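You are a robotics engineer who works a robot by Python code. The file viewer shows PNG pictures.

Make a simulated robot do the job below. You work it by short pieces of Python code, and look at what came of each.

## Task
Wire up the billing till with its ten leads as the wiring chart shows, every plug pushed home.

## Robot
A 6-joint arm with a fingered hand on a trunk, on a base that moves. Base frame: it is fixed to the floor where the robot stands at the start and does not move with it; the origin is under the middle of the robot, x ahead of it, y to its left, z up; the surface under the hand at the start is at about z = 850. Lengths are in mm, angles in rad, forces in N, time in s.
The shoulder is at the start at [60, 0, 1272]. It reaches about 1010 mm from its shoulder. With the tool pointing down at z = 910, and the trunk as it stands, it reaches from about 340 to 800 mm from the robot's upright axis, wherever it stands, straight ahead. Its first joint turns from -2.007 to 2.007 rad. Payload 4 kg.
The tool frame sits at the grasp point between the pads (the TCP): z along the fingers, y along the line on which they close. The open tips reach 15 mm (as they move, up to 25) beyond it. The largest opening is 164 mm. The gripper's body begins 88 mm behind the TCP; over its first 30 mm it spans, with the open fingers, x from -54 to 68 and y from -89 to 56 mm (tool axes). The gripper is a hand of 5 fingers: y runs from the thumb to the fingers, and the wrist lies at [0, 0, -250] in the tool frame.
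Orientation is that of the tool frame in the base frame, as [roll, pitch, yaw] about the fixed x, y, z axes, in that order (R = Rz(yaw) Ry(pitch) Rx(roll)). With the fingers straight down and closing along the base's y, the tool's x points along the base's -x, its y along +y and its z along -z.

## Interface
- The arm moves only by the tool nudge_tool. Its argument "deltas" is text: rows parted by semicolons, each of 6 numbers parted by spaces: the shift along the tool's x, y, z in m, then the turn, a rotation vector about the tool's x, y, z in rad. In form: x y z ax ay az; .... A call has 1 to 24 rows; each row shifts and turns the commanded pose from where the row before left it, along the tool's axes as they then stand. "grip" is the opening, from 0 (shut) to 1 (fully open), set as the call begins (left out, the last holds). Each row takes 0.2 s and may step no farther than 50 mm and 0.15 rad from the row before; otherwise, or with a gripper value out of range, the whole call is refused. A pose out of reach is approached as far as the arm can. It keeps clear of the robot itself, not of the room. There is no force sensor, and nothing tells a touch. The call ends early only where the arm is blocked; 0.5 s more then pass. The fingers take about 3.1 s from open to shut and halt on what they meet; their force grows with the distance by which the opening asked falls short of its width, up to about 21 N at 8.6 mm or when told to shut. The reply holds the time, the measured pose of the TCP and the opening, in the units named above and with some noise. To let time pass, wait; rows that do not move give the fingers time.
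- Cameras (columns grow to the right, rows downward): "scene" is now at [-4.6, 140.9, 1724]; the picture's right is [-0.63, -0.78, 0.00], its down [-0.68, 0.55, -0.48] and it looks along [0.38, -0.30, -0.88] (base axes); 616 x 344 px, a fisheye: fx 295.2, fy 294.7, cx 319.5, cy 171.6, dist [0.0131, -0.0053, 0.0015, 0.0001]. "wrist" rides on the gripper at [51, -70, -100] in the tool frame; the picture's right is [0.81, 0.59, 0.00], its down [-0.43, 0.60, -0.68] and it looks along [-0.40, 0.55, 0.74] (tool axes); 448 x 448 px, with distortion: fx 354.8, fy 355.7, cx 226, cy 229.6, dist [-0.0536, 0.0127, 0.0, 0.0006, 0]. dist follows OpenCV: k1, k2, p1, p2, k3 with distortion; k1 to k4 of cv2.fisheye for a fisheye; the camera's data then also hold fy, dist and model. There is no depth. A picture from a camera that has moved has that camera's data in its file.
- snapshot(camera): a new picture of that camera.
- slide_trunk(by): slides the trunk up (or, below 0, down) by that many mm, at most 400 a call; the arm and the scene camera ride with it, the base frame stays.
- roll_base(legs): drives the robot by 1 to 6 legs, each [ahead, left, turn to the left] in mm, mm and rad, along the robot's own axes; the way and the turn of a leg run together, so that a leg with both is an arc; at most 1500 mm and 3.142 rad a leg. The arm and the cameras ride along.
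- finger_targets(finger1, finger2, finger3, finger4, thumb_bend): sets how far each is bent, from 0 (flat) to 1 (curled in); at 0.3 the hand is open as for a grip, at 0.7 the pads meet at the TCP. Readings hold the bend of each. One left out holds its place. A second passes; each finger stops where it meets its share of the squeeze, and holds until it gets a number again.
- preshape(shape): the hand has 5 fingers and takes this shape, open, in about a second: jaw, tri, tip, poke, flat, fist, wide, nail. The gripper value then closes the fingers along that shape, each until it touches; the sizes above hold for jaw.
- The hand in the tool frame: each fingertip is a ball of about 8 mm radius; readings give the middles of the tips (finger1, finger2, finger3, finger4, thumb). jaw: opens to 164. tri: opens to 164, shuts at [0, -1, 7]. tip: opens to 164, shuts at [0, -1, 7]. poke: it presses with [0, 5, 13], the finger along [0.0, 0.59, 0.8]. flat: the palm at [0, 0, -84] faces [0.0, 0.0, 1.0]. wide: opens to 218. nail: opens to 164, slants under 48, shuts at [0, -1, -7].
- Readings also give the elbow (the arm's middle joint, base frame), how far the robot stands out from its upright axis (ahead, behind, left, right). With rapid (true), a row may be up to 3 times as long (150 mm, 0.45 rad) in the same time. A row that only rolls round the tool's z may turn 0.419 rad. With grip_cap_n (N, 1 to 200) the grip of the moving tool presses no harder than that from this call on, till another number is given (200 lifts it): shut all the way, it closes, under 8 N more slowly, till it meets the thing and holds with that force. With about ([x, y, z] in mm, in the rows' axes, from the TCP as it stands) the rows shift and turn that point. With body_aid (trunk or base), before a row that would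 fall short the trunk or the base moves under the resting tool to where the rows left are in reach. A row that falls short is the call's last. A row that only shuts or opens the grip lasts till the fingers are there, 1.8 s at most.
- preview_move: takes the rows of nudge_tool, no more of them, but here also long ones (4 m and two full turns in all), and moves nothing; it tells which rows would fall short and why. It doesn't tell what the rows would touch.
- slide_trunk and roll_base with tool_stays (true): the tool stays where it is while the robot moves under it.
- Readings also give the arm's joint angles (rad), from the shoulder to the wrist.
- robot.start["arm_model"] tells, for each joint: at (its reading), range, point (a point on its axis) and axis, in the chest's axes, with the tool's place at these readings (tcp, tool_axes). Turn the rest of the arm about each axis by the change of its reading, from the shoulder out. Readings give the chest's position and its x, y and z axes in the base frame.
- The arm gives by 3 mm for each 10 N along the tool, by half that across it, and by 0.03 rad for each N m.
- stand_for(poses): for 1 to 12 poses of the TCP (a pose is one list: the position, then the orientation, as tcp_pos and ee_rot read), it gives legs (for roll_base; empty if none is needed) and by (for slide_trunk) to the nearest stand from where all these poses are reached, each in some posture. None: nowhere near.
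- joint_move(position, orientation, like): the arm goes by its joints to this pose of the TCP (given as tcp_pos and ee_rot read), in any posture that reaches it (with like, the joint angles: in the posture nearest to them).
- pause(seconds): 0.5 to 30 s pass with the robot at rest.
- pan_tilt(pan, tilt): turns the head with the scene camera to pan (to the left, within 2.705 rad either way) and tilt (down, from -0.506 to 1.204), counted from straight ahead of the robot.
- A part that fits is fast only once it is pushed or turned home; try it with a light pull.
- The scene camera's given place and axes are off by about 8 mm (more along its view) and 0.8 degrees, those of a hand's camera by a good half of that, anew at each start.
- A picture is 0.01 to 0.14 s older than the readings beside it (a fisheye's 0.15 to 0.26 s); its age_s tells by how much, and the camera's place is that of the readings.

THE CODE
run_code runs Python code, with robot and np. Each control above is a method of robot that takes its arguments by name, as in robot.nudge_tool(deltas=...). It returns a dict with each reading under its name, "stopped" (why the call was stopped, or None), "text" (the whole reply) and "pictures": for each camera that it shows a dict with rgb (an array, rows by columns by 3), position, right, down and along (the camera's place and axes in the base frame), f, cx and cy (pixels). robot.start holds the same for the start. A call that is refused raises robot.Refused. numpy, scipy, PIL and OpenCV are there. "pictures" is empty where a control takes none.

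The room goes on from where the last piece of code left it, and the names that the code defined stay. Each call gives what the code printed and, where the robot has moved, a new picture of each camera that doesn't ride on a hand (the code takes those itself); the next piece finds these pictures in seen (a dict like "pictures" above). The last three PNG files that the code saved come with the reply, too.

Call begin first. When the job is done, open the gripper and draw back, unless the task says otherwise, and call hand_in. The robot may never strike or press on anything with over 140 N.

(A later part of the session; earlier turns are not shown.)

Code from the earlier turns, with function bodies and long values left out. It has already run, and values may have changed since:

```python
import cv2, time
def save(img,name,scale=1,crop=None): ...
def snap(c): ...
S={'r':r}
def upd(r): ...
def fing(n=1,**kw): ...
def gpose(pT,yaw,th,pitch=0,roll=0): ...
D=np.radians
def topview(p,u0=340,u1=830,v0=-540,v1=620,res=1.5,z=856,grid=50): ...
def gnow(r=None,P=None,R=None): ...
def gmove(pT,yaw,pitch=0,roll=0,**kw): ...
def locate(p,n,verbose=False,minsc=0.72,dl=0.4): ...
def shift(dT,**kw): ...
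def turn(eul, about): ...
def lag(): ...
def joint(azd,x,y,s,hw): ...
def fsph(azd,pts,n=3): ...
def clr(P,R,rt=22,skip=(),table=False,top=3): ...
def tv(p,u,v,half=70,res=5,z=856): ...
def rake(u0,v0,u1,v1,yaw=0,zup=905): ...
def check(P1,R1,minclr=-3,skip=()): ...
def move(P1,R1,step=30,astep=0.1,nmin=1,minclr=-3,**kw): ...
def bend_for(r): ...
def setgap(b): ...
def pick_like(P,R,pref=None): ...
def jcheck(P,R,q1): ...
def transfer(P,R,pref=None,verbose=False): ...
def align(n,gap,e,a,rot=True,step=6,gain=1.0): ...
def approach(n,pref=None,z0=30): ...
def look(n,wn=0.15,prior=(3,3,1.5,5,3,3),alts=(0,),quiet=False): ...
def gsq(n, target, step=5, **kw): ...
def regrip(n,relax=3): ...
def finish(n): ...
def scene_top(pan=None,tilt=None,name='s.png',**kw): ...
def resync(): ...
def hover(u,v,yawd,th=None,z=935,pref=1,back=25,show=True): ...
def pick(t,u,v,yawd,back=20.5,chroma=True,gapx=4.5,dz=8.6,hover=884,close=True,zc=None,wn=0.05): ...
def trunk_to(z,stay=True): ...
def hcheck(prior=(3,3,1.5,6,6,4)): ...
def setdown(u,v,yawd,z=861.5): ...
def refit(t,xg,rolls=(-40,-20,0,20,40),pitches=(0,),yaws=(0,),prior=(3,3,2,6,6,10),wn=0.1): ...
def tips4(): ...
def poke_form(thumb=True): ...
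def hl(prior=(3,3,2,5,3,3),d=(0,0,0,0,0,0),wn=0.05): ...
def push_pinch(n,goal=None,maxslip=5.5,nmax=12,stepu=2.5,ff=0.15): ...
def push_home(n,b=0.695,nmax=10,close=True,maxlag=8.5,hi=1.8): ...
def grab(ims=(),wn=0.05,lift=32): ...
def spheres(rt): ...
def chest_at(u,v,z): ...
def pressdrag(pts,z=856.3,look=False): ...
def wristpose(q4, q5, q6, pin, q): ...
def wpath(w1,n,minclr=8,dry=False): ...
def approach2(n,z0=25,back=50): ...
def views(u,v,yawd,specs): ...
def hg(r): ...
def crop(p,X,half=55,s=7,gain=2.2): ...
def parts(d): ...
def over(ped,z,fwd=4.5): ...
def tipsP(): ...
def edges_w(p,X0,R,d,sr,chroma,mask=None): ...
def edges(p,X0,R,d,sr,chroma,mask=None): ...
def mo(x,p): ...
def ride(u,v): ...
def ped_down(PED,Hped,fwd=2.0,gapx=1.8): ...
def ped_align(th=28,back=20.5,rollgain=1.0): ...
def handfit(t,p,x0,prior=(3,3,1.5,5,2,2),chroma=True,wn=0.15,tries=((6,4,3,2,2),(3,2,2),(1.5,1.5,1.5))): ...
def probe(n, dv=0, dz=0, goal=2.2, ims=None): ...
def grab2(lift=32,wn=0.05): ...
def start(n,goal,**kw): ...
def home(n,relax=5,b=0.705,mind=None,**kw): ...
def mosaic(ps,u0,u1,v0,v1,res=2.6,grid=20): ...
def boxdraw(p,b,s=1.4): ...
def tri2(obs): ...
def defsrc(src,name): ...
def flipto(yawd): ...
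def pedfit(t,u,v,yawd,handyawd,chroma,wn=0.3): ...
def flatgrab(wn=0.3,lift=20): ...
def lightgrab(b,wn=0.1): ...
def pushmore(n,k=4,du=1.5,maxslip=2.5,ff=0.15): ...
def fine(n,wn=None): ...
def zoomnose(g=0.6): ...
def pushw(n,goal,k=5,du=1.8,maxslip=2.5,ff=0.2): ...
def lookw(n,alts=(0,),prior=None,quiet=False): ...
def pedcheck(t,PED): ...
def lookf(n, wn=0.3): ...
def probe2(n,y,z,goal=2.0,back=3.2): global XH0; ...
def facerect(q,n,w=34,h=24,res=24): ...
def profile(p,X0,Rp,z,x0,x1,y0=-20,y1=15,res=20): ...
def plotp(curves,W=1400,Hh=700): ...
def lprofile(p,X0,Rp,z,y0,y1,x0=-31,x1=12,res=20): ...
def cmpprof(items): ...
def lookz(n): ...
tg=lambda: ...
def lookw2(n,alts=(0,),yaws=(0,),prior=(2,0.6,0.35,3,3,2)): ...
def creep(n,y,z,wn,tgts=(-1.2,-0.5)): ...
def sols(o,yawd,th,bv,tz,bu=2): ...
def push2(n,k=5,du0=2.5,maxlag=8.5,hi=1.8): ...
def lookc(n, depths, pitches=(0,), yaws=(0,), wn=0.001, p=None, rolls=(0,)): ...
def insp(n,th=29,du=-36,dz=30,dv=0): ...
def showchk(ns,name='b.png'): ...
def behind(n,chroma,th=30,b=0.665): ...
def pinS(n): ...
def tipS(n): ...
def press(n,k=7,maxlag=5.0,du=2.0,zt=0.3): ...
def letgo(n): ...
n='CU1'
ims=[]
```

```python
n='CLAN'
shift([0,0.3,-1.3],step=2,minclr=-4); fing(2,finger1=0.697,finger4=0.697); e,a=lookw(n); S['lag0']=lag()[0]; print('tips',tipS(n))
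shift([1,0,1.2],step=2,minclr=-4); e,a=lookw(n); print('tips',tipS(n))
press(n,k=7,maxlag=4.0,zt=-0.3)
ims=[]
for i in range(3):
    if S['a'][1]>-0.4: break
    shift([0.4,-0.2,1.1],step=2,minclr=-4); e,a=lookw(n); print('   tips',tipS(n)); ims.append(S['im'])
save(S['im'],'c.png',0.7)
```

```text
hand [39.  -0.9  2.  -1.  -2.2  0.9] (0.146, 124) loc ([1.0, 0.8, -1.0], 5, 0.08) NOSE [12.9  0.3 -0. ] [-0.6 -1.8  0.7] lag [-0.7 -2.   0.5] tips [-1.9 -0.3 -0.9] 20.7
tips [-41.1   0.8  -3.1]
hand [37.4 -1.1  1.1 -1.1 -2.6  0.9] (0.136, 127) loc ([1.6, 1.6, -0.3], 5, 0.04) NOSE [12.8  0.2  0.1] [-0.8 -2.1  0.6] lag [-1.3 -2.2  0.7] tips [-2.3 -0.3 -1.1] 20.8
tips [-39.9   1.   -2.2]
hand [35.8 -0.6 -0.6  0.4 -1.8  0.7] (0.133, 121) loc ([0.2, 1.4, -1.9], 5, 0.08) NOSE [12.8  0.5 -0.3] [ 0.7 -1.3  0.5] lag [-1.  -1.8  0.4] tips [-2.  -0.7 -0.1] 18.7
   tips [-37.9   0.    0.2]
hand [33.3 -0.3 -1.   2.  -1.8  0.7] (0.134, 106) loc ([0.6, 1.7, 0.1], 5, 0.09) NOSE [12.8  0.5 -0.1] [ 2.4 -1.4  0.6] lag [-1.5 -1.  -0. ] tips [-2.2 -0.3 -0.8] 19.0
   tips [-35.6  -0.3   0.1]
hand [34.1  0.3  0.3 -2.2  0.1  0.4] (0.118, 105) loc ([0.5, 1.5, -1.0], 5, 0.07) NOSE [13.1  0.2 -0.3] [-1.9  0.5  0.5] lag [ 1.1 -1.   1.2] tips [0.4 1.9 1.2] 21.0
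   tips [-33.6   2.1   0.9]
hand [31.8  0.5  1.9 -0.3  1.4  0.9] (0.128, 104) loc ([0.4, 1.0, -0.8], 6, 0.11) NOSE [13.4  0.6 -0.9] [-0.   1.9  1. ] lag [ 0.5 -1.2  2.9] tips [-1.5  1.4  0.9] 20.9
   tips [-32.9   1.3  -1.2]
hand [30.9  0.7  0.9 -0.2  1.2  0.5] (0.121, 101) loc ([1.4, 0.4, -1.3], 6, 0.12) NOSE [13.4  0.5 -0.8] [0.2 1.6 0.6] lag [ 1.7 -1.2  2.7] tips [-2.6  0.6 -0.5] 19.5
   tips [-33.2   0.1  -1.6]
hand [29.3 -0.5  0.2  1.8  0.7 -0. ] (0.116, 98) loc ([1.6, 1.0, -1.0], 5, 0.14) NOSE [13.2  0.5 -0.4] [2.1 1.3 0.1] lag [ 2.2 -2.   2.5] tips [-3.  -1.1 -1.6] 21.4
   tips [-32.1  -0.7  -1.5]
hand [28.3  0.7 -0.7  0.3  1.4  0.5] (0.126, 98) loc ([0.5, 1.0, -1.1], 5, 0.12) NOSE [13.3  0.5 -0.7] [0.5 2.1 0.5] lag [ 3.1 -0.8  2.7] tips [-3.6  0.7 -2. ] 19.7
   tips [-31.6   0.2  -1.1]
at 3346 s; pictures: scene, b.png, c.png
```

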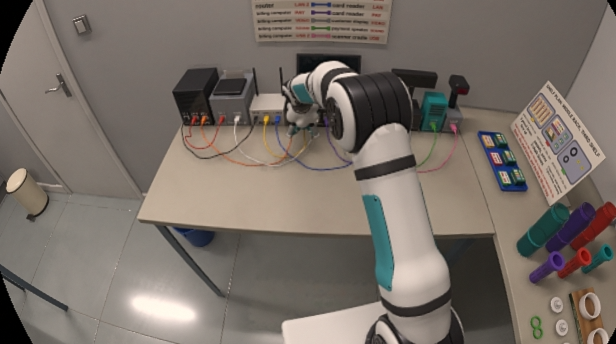

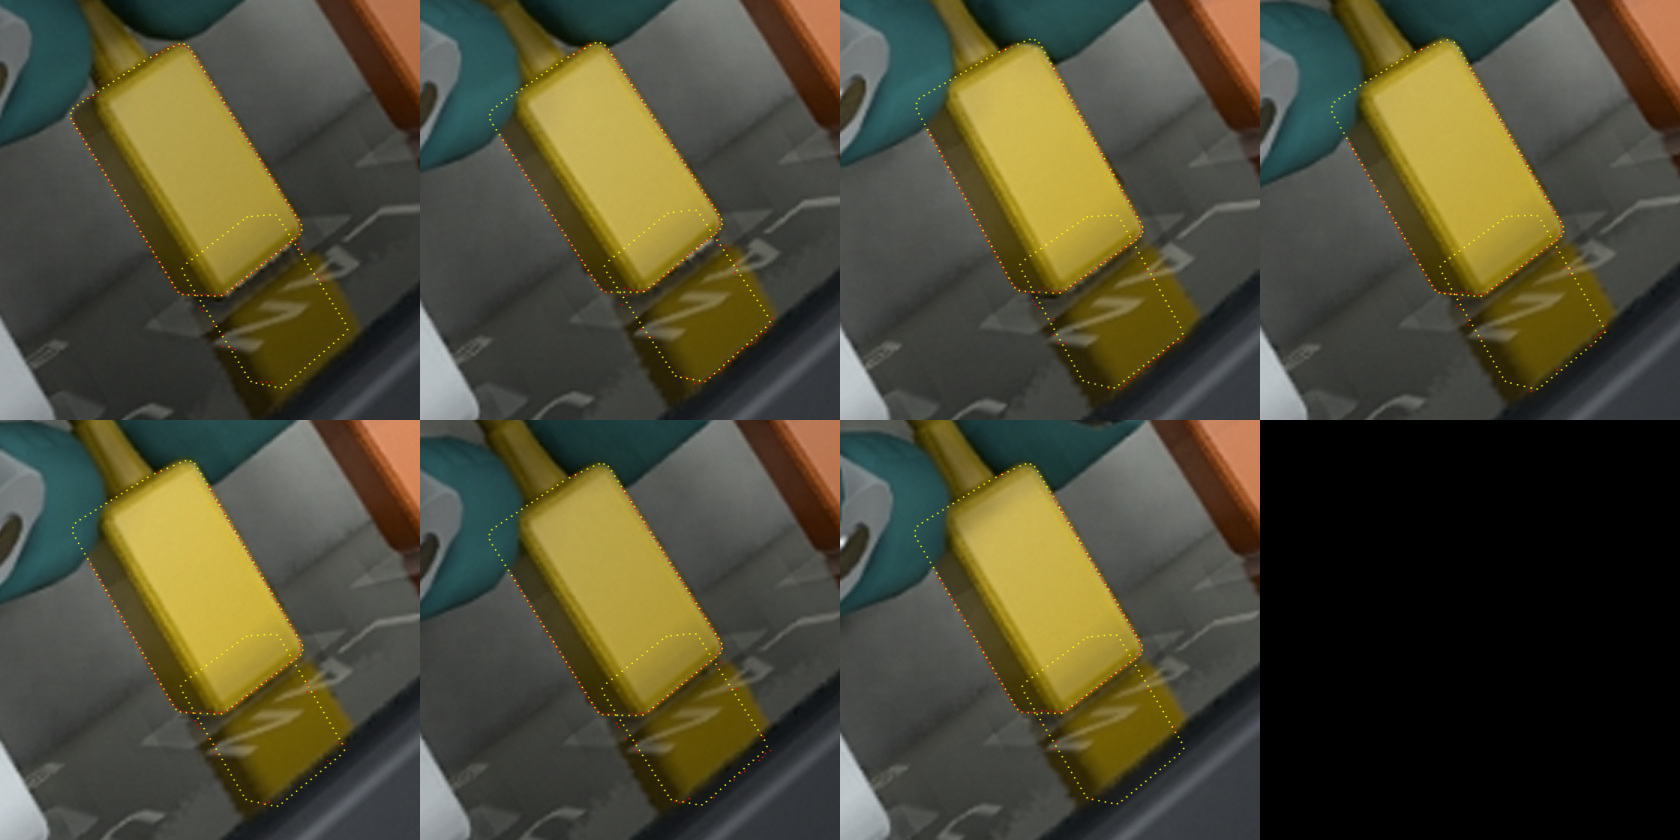

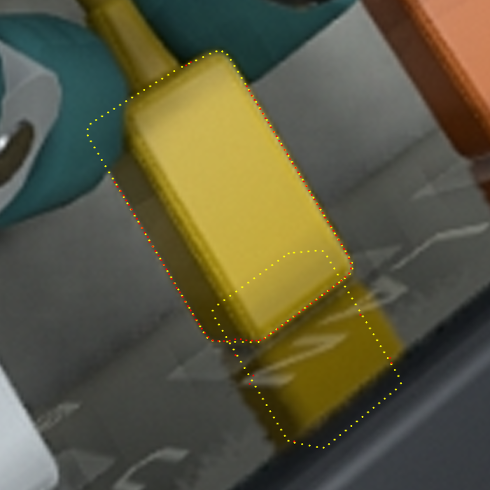

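```python
shift([-2.5,0,-1.2],step=2,minclr=-8); letgo('CLAN')
ns_=['C19','CLAN','CU1','CVID']
for n in ns_: insp(n,th=30)
showchk(ns_); gmove([700,-20,975],0,step=20)
```

```text
C19 depth 10.4 of 10.2 [0.  0.2] [ 0.2 -0.3  7.3] (108, 0.152, 89) loc ([1.5, 0.8, -0.7], 4)
CLAN depth 13.2 of 13.0 [0.3 0. ] [0.6 0.5 0.2] (154, 0.134, 101) loc ([0.7, 0.5, -1.3], 6)
CU1 depth 9.4 of 8.9 [-0.1  0.1] [-0.4 -1.5  0. ] (120, 0.194, 72) loc ([1.1, 1.0, -0.6], 6)
CVID depth 9.6 of 9.1 [-0.1  0.5] [ 0.2 -3.3  0. ] (116, 0.196, 86) loc ([0.0, 1.5, -1.6], 6)
at 3359 s; pictures: scene, b.png
```

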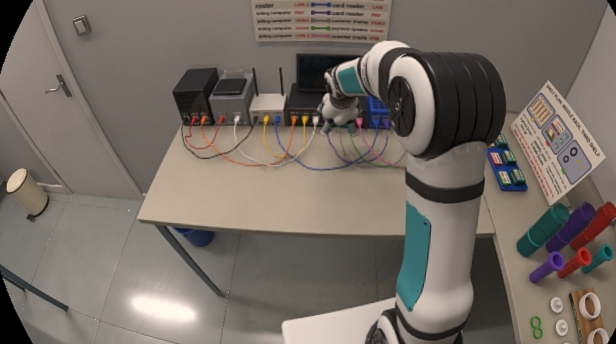

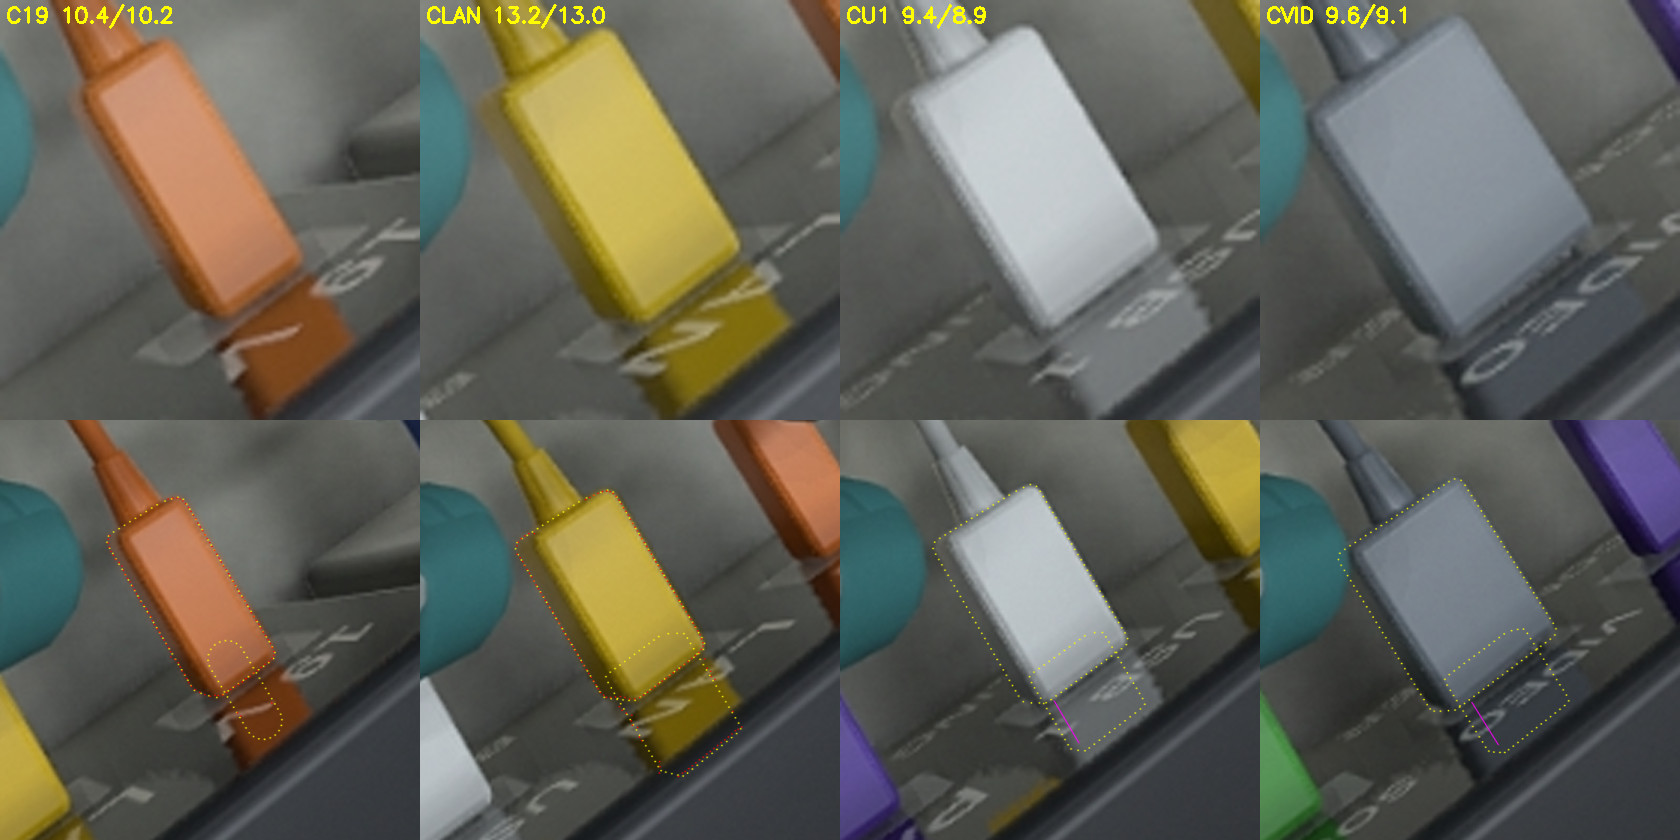

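```python
S['th']=D(29); gmove([570,0,1020],0,step=30)
trunk_to(1150); resync()
transfer(*gpose(np.array([570,-400,1020]),0,S['th']),1)
gmove([700,-430,965],0,step=25); trunk_to(1075); resync(); print(S['r']['joint angles'])
ns_=['NUSB','SSND']
for n in ns_: insp(n,th=32,du=-40)
showchk(ns_); gmove([690,-400,975],0,step=20)
```

```text
to [0.83 0.26 0.   2.03 0.59 0.5  2.08] (162.3, 'c2', 'table') 1003 
[0.749, 0.543, 0.0, 1.557, 0.4, 0.628, 2.363]
NUSB depth 9.1 of 9.1 [0.  0.2] [ 0.7  1.4 -0. ] (130, 0.169, 96) loc ([-0.2, 2.1, 0.9], 3)
SSND depth 14.3 of 14.3 [0.2 0.1] [0.3 0.2 2.2] (117, 0.129, 93) loc ([-0.7, 1.5, 0.9], 3)
at 3380 s; pictures: scene, b.png
```

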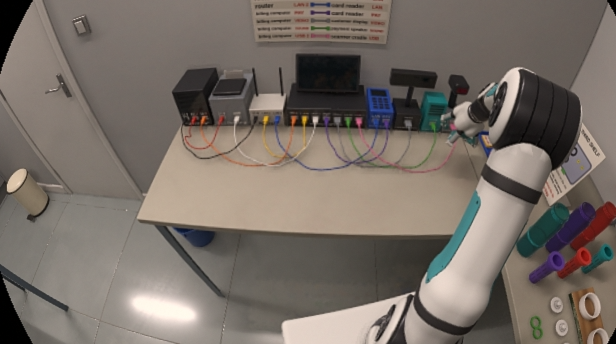

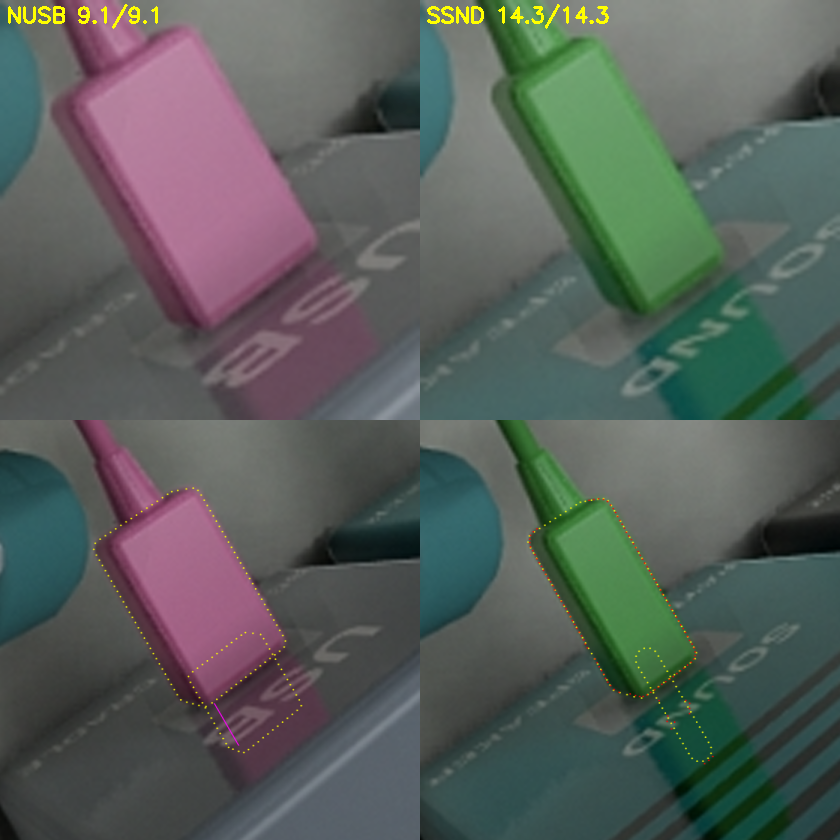

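```python
S['th']=D(30); gmove([675,-400,985],0,step=20)
ride(2,100); gmove([700,-270,965],0,step=25)
ns_=['DVID','KPAY','KLAN']
for n in ns_: insp(n,th=31,du=-38)
showchk(ns_,'a.png')
ns_=['CU2','CSND']
for n in ns_: insp(n,th=30)
showchk(ns_); print(S['r']['joint angles'])
```

```text
base (array([ -3.556, 104.468]), 0.004) [0.728, 0.419, 0.0, 1.702, 0.431, 0.592, 2.353]
DVID depth 9.1 of 9.1 [-0.  -0.1] [-0.5  0.1 -0. ] (131, 0.184, 97) loc ([-0.9, 1.1, 0.7], 4)
KPAY depth 6.7 of 6.6 [0.4 0.1] [ 0.4 -1.1  0. ] (117, 0.129, 93) loc ([-0.0, 1.9, -1.0], 4)
KLAN depth 12.8 of 13.0 [0.4 0.3] [ 1.6 -1.5  1.2] (154, 0.158, 95) loc ([0.3, 1.7, -0.4], 4)
CU2 depth 9.4 of 9.1 [0.3 0.2] [ 0.1 -0.3 -0. ] (131, 0.157, 98) loc ([0.7, 0.7, -0.7], 3)
CSND depth 14.4 of 14.3 [0.1 0.2] [-0.1 -0.3 -1.2] (118, 0.154, 93) loc ([-0.1, -0.0, -0.9], 5)
[0.553, 0.639, 0.0, 1.518, 0.321, 0.497, 2.597]
at 3394 s; pictures: scene, a.png, b.png
```

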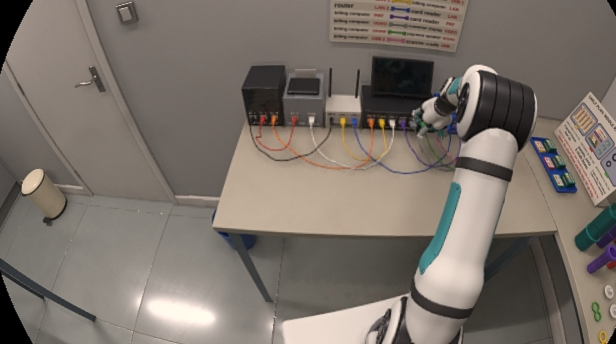

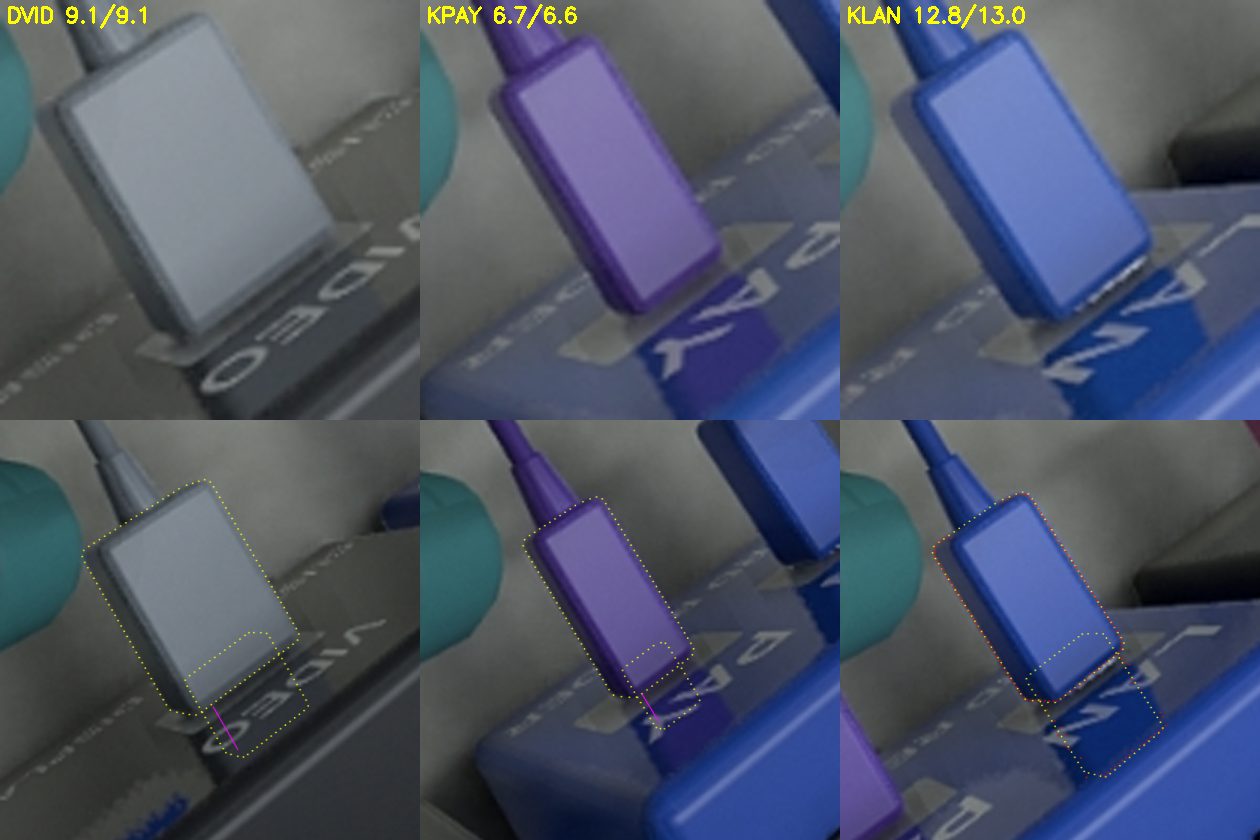

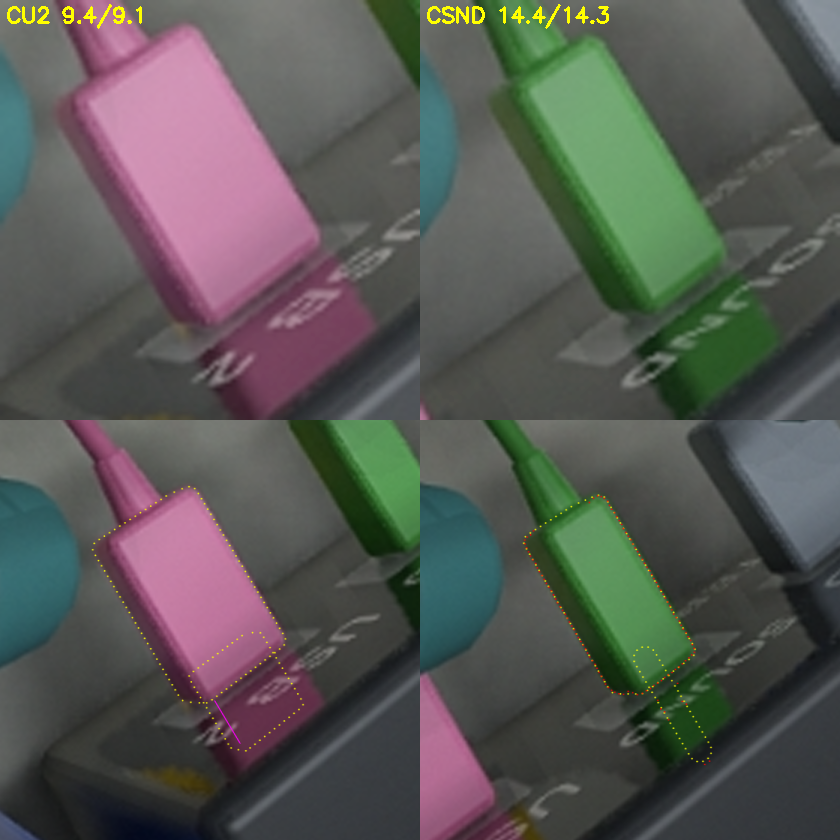

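```python
n='KLAN'; S['skip']=(n,); behind(n,True)
shift([0,0.3,-1.0],step=2,minclr=-4); fing(2,finger1=0.70,finger4=0.70); e,a=lookw(n); S['lag0']=lag()[0]; print('tips',tipS(n))
shift([1,0,1.2],step=2,minclr=-4); e,a=lookw(n); print('tips',tipS(n))
press(n,k=6,maxlag=3.5,zt=-0.3)
```

```text
clr [(3.1, 'f1', 'KPAYc'), (6.2, 'f1', 'KPAY'), (17.1, 'f4', 'CU2')]
hand [ 37.6  -0.  -12.1   1.8  -1.    0.5] (0.144, 107) loc ([0.0, 1.0, -0.7], 3, 0.06) NOSE [13.1  0.7 -0.6] [ 1.7 -1.2  0.6] lag [-0.9 -0.3  1.4] tips [ 0.4  0.8 -0. ] 31.0
hand [39.1  0.4 -0.5  1.9 -1.1  0.8] (0.158, 118) loc ([0.9, 1.4, -0.9], 3, 0.1) NOSE [13.   0.7 -0.5] [ 1.9 -0.8  0.9] lag [-0.3 -0.1  1. ] tips [ 0.4  0.8 -0. ] 31.0
err [ 0.6  0.2 -0.5]
hand [39.   0.1  0.6  0.9 -1.1  0.9] (0.157, 122) loc ([-0.4, 2.3, -1.6], 3, 0.05) NOSE [13.   0.6 -0.6] [ 0.9 -0.7  1. ] lag [-0.3 -0.3  1.1] tips [-1.9  0.8 -0.7] 18.3
tips [-40.9   1.1  -1.8]
hand [38.3  0.1 -1.   0.8 -0.4  1. ] (0.154, 120) loc ([-1.0, 1.6, -1.2], 3, 0.08) NOSE [13.1  0.6 -0.5] [ 0.8 -0.   1.1] lag [-0.1 -0.3  0.4] tips [-2.5  0.4 -1.6] 18.9
tips [-40.7   0.7  -0.9]
hand [38.1 -0.4 -1.2  2.9 -0.2  0.7] (0.17, 116) loc ([0.5, 1.3, -0.9], 3, 0.07) NOSE [13.1  0.7 -0.4] [2.9 0.3 0.9] lag [ 1.6 -0.5  0.6] tips [-2.  -1.9 -0.2] 17.9
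   tips [-40.   -1.4   1. ]
hand [37.7  0.2 -0.5  0.3 -0.1  0.7] (0.155, 120) loc ([-0.1, 1.5, -0.8], 3, 0.06) NOSE [13.5  0.7 -0.6] [0.4 0.5 0.9] lag [2.9 0.1 1.1] tips [-1.5  0.4 -0.8] 17.2
   tips [-38.8   0.7  -0.4]
hand [34.9 -1.4 -1.1  0.9 -1.3  0.7] (0.134, 111) loc ([0.6, 2.3, -1.2], 3, 0.09) NOSE [13.5  0.6 -0.4] [ 0.9 -0.8  0.8] lag [ 2.  -1.5  1. ] tips [-1.  -1.9 -1.8] 17.5
   tips [-35.4  -0.2  -0.9]
hand [31.2  0.7 -1.9  0.2 -0.7  0.8] (0.134, 107) loc ([-0.2, 2.4, -0.4], 4, 0.13) NOSE [13.4  0.6 -0.6] [ 0.2 -0.3  0.9] lag [0.4 0.5 1.1] tips [-4.2  1.7 -1.7] 17.4
   tips [-34.9   1.6  -0.2]
hand [31.8 -1.  -2.   1.1 -1.6  0.5] (0.142, 106) loc ([-1.1, 1.1, -0.8], 4, 0.12) NOSE [13.5  0.6 -0.4] [ 1.1 -0.9  0.8] lag [ 3.  -1.3  1.1] tips [-3.4 -1.3 -1.5] 18.0
   tips [-34.8   0.1   0.3]
hand [30.3  0.5 -1.9  0.4 -0.9  0.7] (0.125, 105) loc ([0.4, 1.3, -0.6], 4, 0.13) NOSE [13.4  0.6 -0.5] [ 0.4 -0.4  0.6] lag [3.5 0.2 1.3] tips [-3.9  0.6 -2.4] 17.2
   tips [-33.8   0.5  -0.8]
at 3413 s; pictures: scene, a.png, b.png
```

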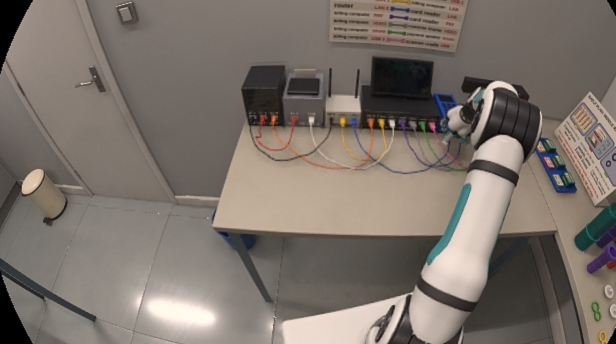

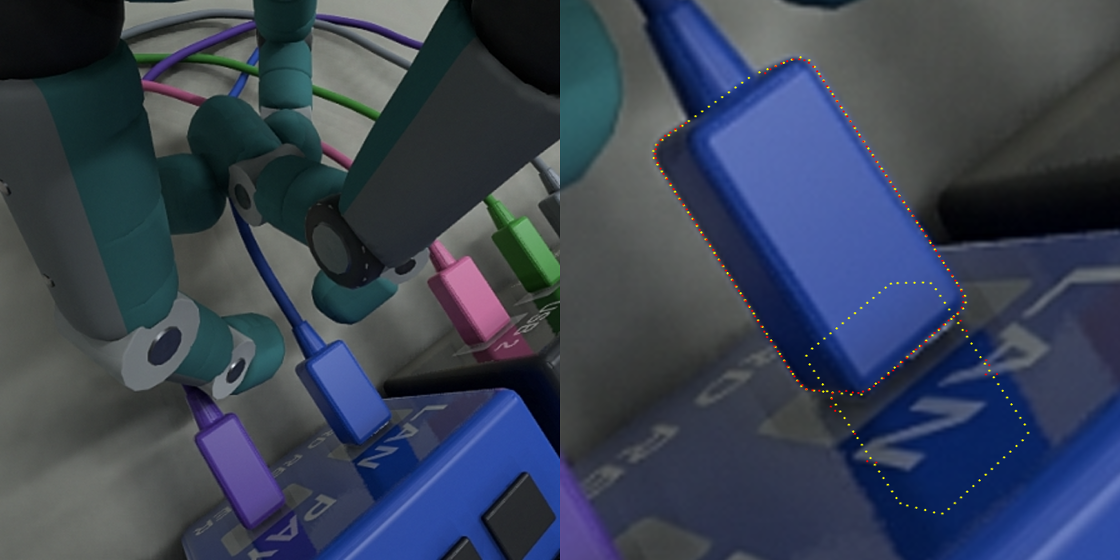

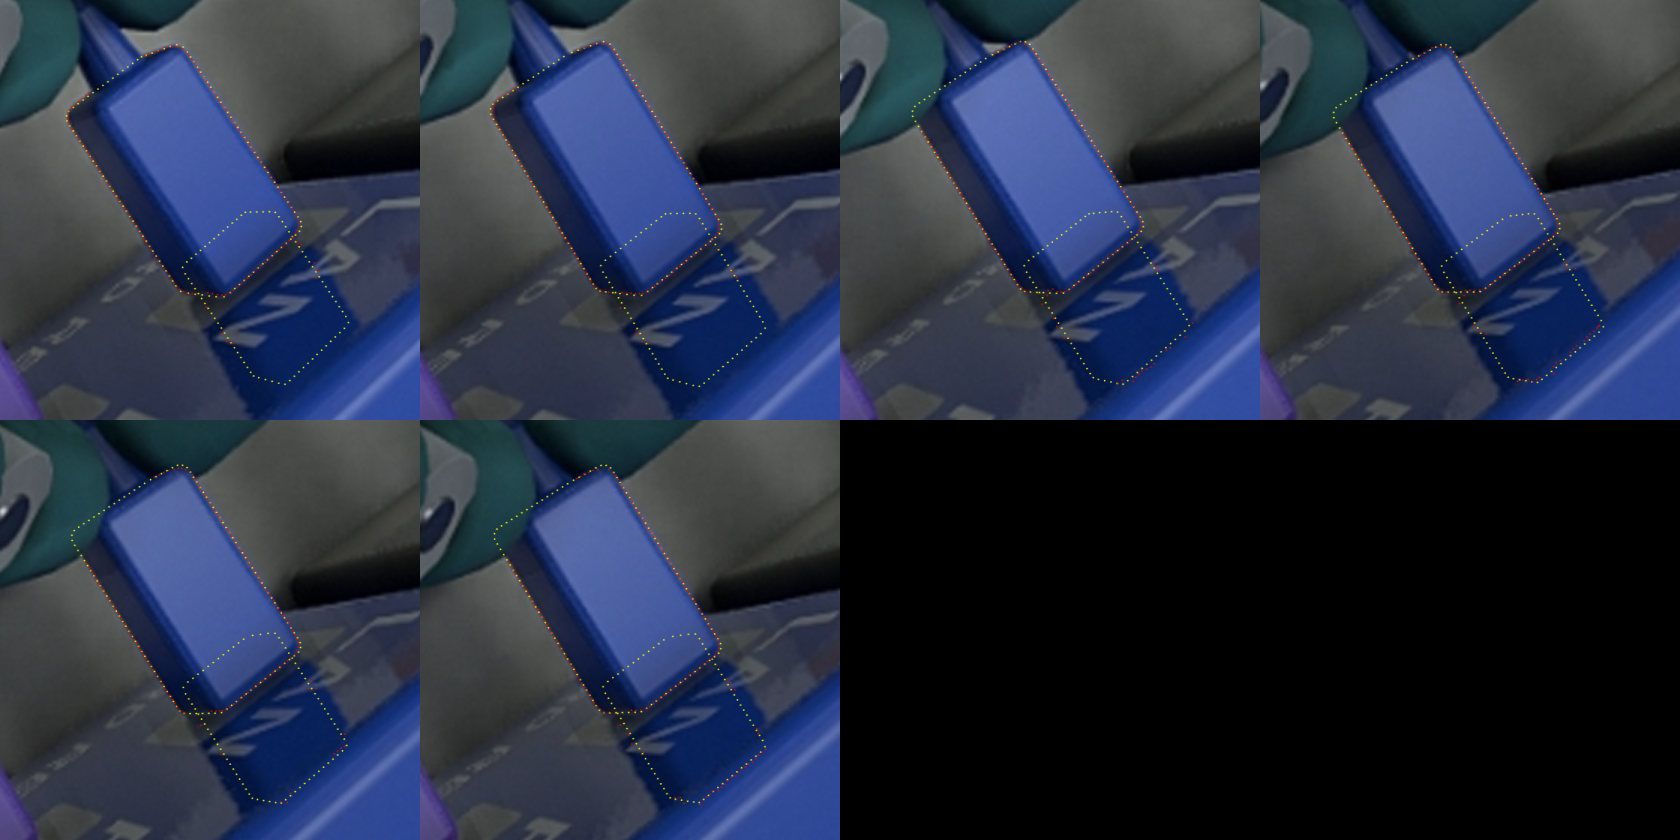

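```python
shift([-1.5,0,0],step=2,minclr=-8); letgo('KLAN')
ns_=['KPAY','KLAN','CU2']
for n in ns_: insp(n,th=31,du=-38)
showchk(ns_)
gmove([690,-120,985],0,step=20); trunk_to(1170); resync(); gmove([520,-330,1030],0,step=35)
print(S['r']['head pan, tilt'], gnow())
```

```text
KPAY depth 6.7 of 6.6 [0.4 0.1] [ 0.4 -1.2  0. ] (117, 0.148, 90) loc ([0.2, 2.1, -1.1], 4)
KLAN depth 13.4 of 13.0 [0.3 0.3] [ 0.1 -1.2  0.7] (133, 0.144, 100) loc ([-0.4, 1.9, -1.0], 4)
CU2 depth 9.4 of 9.1 [0.3 0.2] [ 0.2  0.1 -0. ] (134, 0.174, 95) loc ([0.5, 0.9, -0.4], 4)
[-0.201, 0.85] (array([ 520.401, -329.758, 1032.664]), array([-0.012,  0.084, -0.057]))
at 3429 s; pictures: scene, b.png
```

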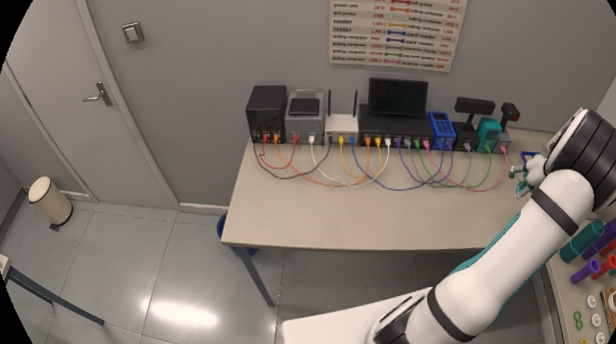

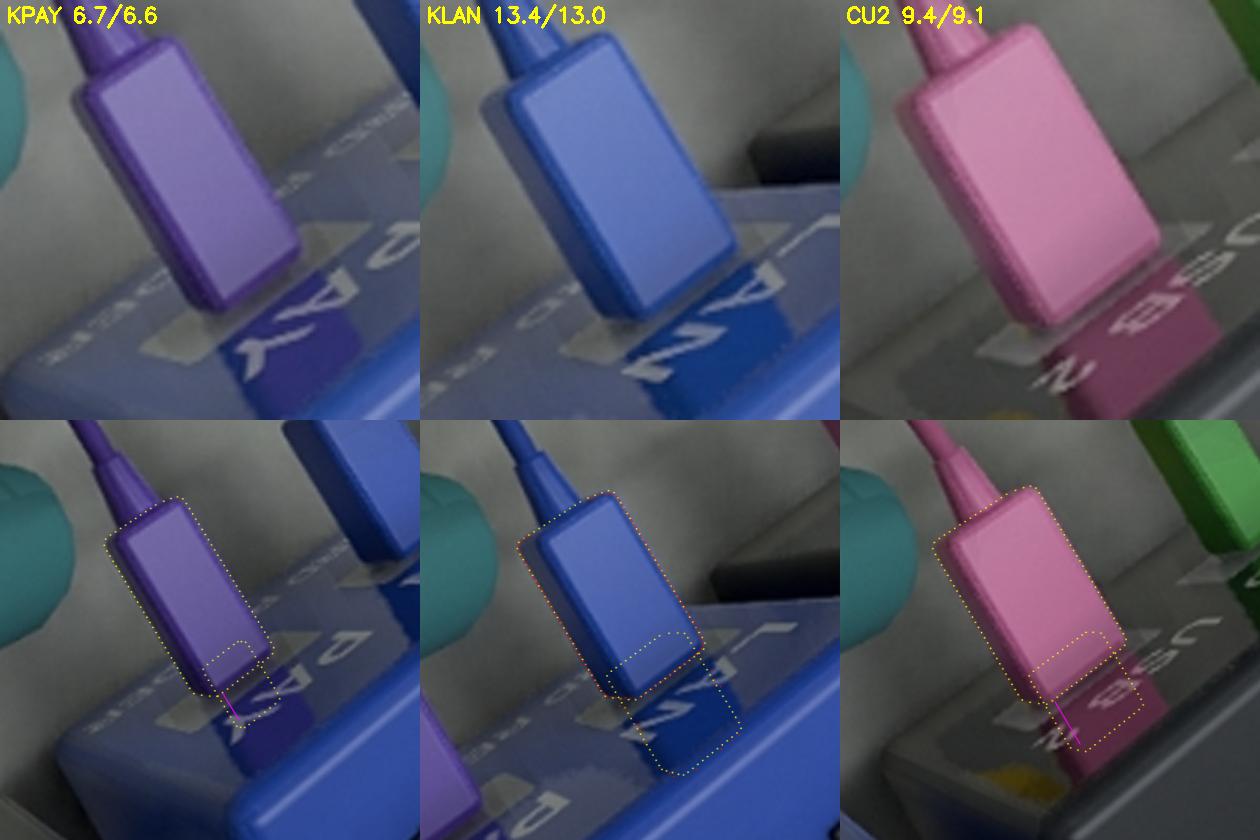

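```python
gmove([480,-300,1070],0,step=30)
upd(robot.preshape(shape='jaw')); print(S['r']['grip_width'],S['r']['bend'])
upd(robot.pan_tilt(pan=-0.38,tilt=0.55)); upd(robot.pause(seconds=1.5))
ims=[]
for i in range(6): p,_=snap('scene'); ims.append(p['rgb'].astype(np.float32))
p=dict(p); p['rgb']=np.mean(ims,0).astype(np.uint8)
save(cv2.resize(p['rgb'][10:260,150:480],None,fx=4.5,fy=4.5,interpolation=cv2.INTER_CUBIC),'a.png')
save(topview(p,u0=350,u1=950,v0=-560,v1=640,res=1.3),'s.png')
```

```text
157.8 [0.31, 0.31, 0.31, 0.31, 0.32]
at 3435 s; pictures: scene, a.png, s.png
```

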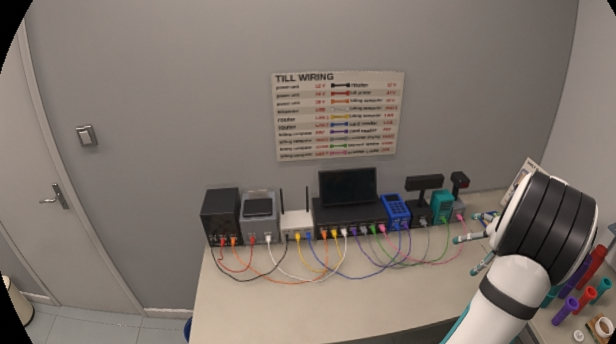

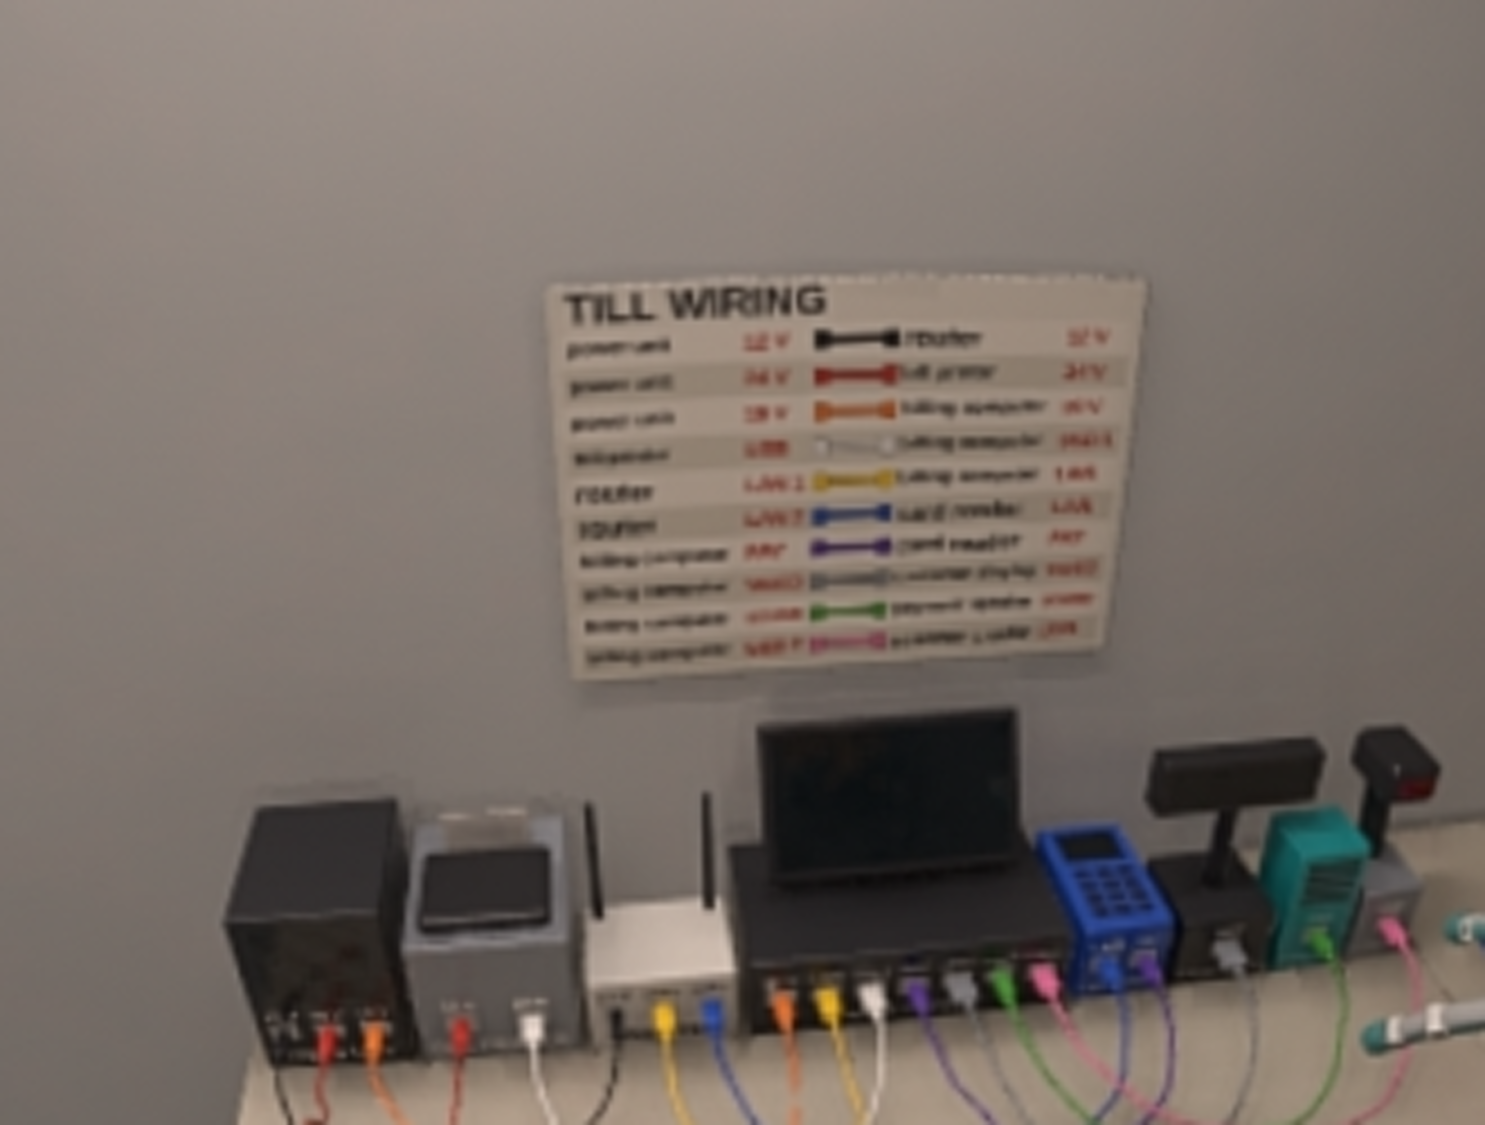

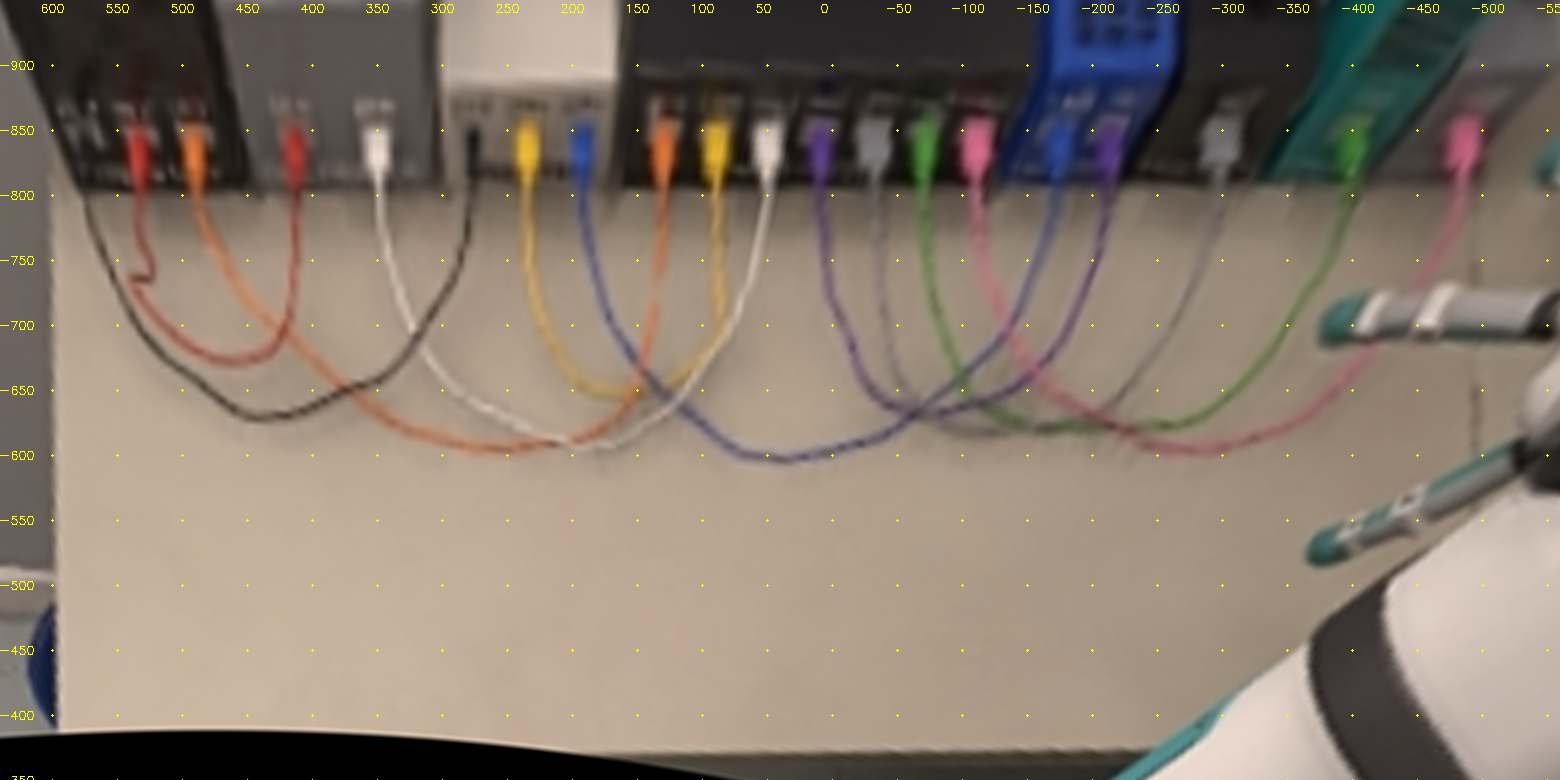

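Request:
hand_in()

```text
Handed in.
```

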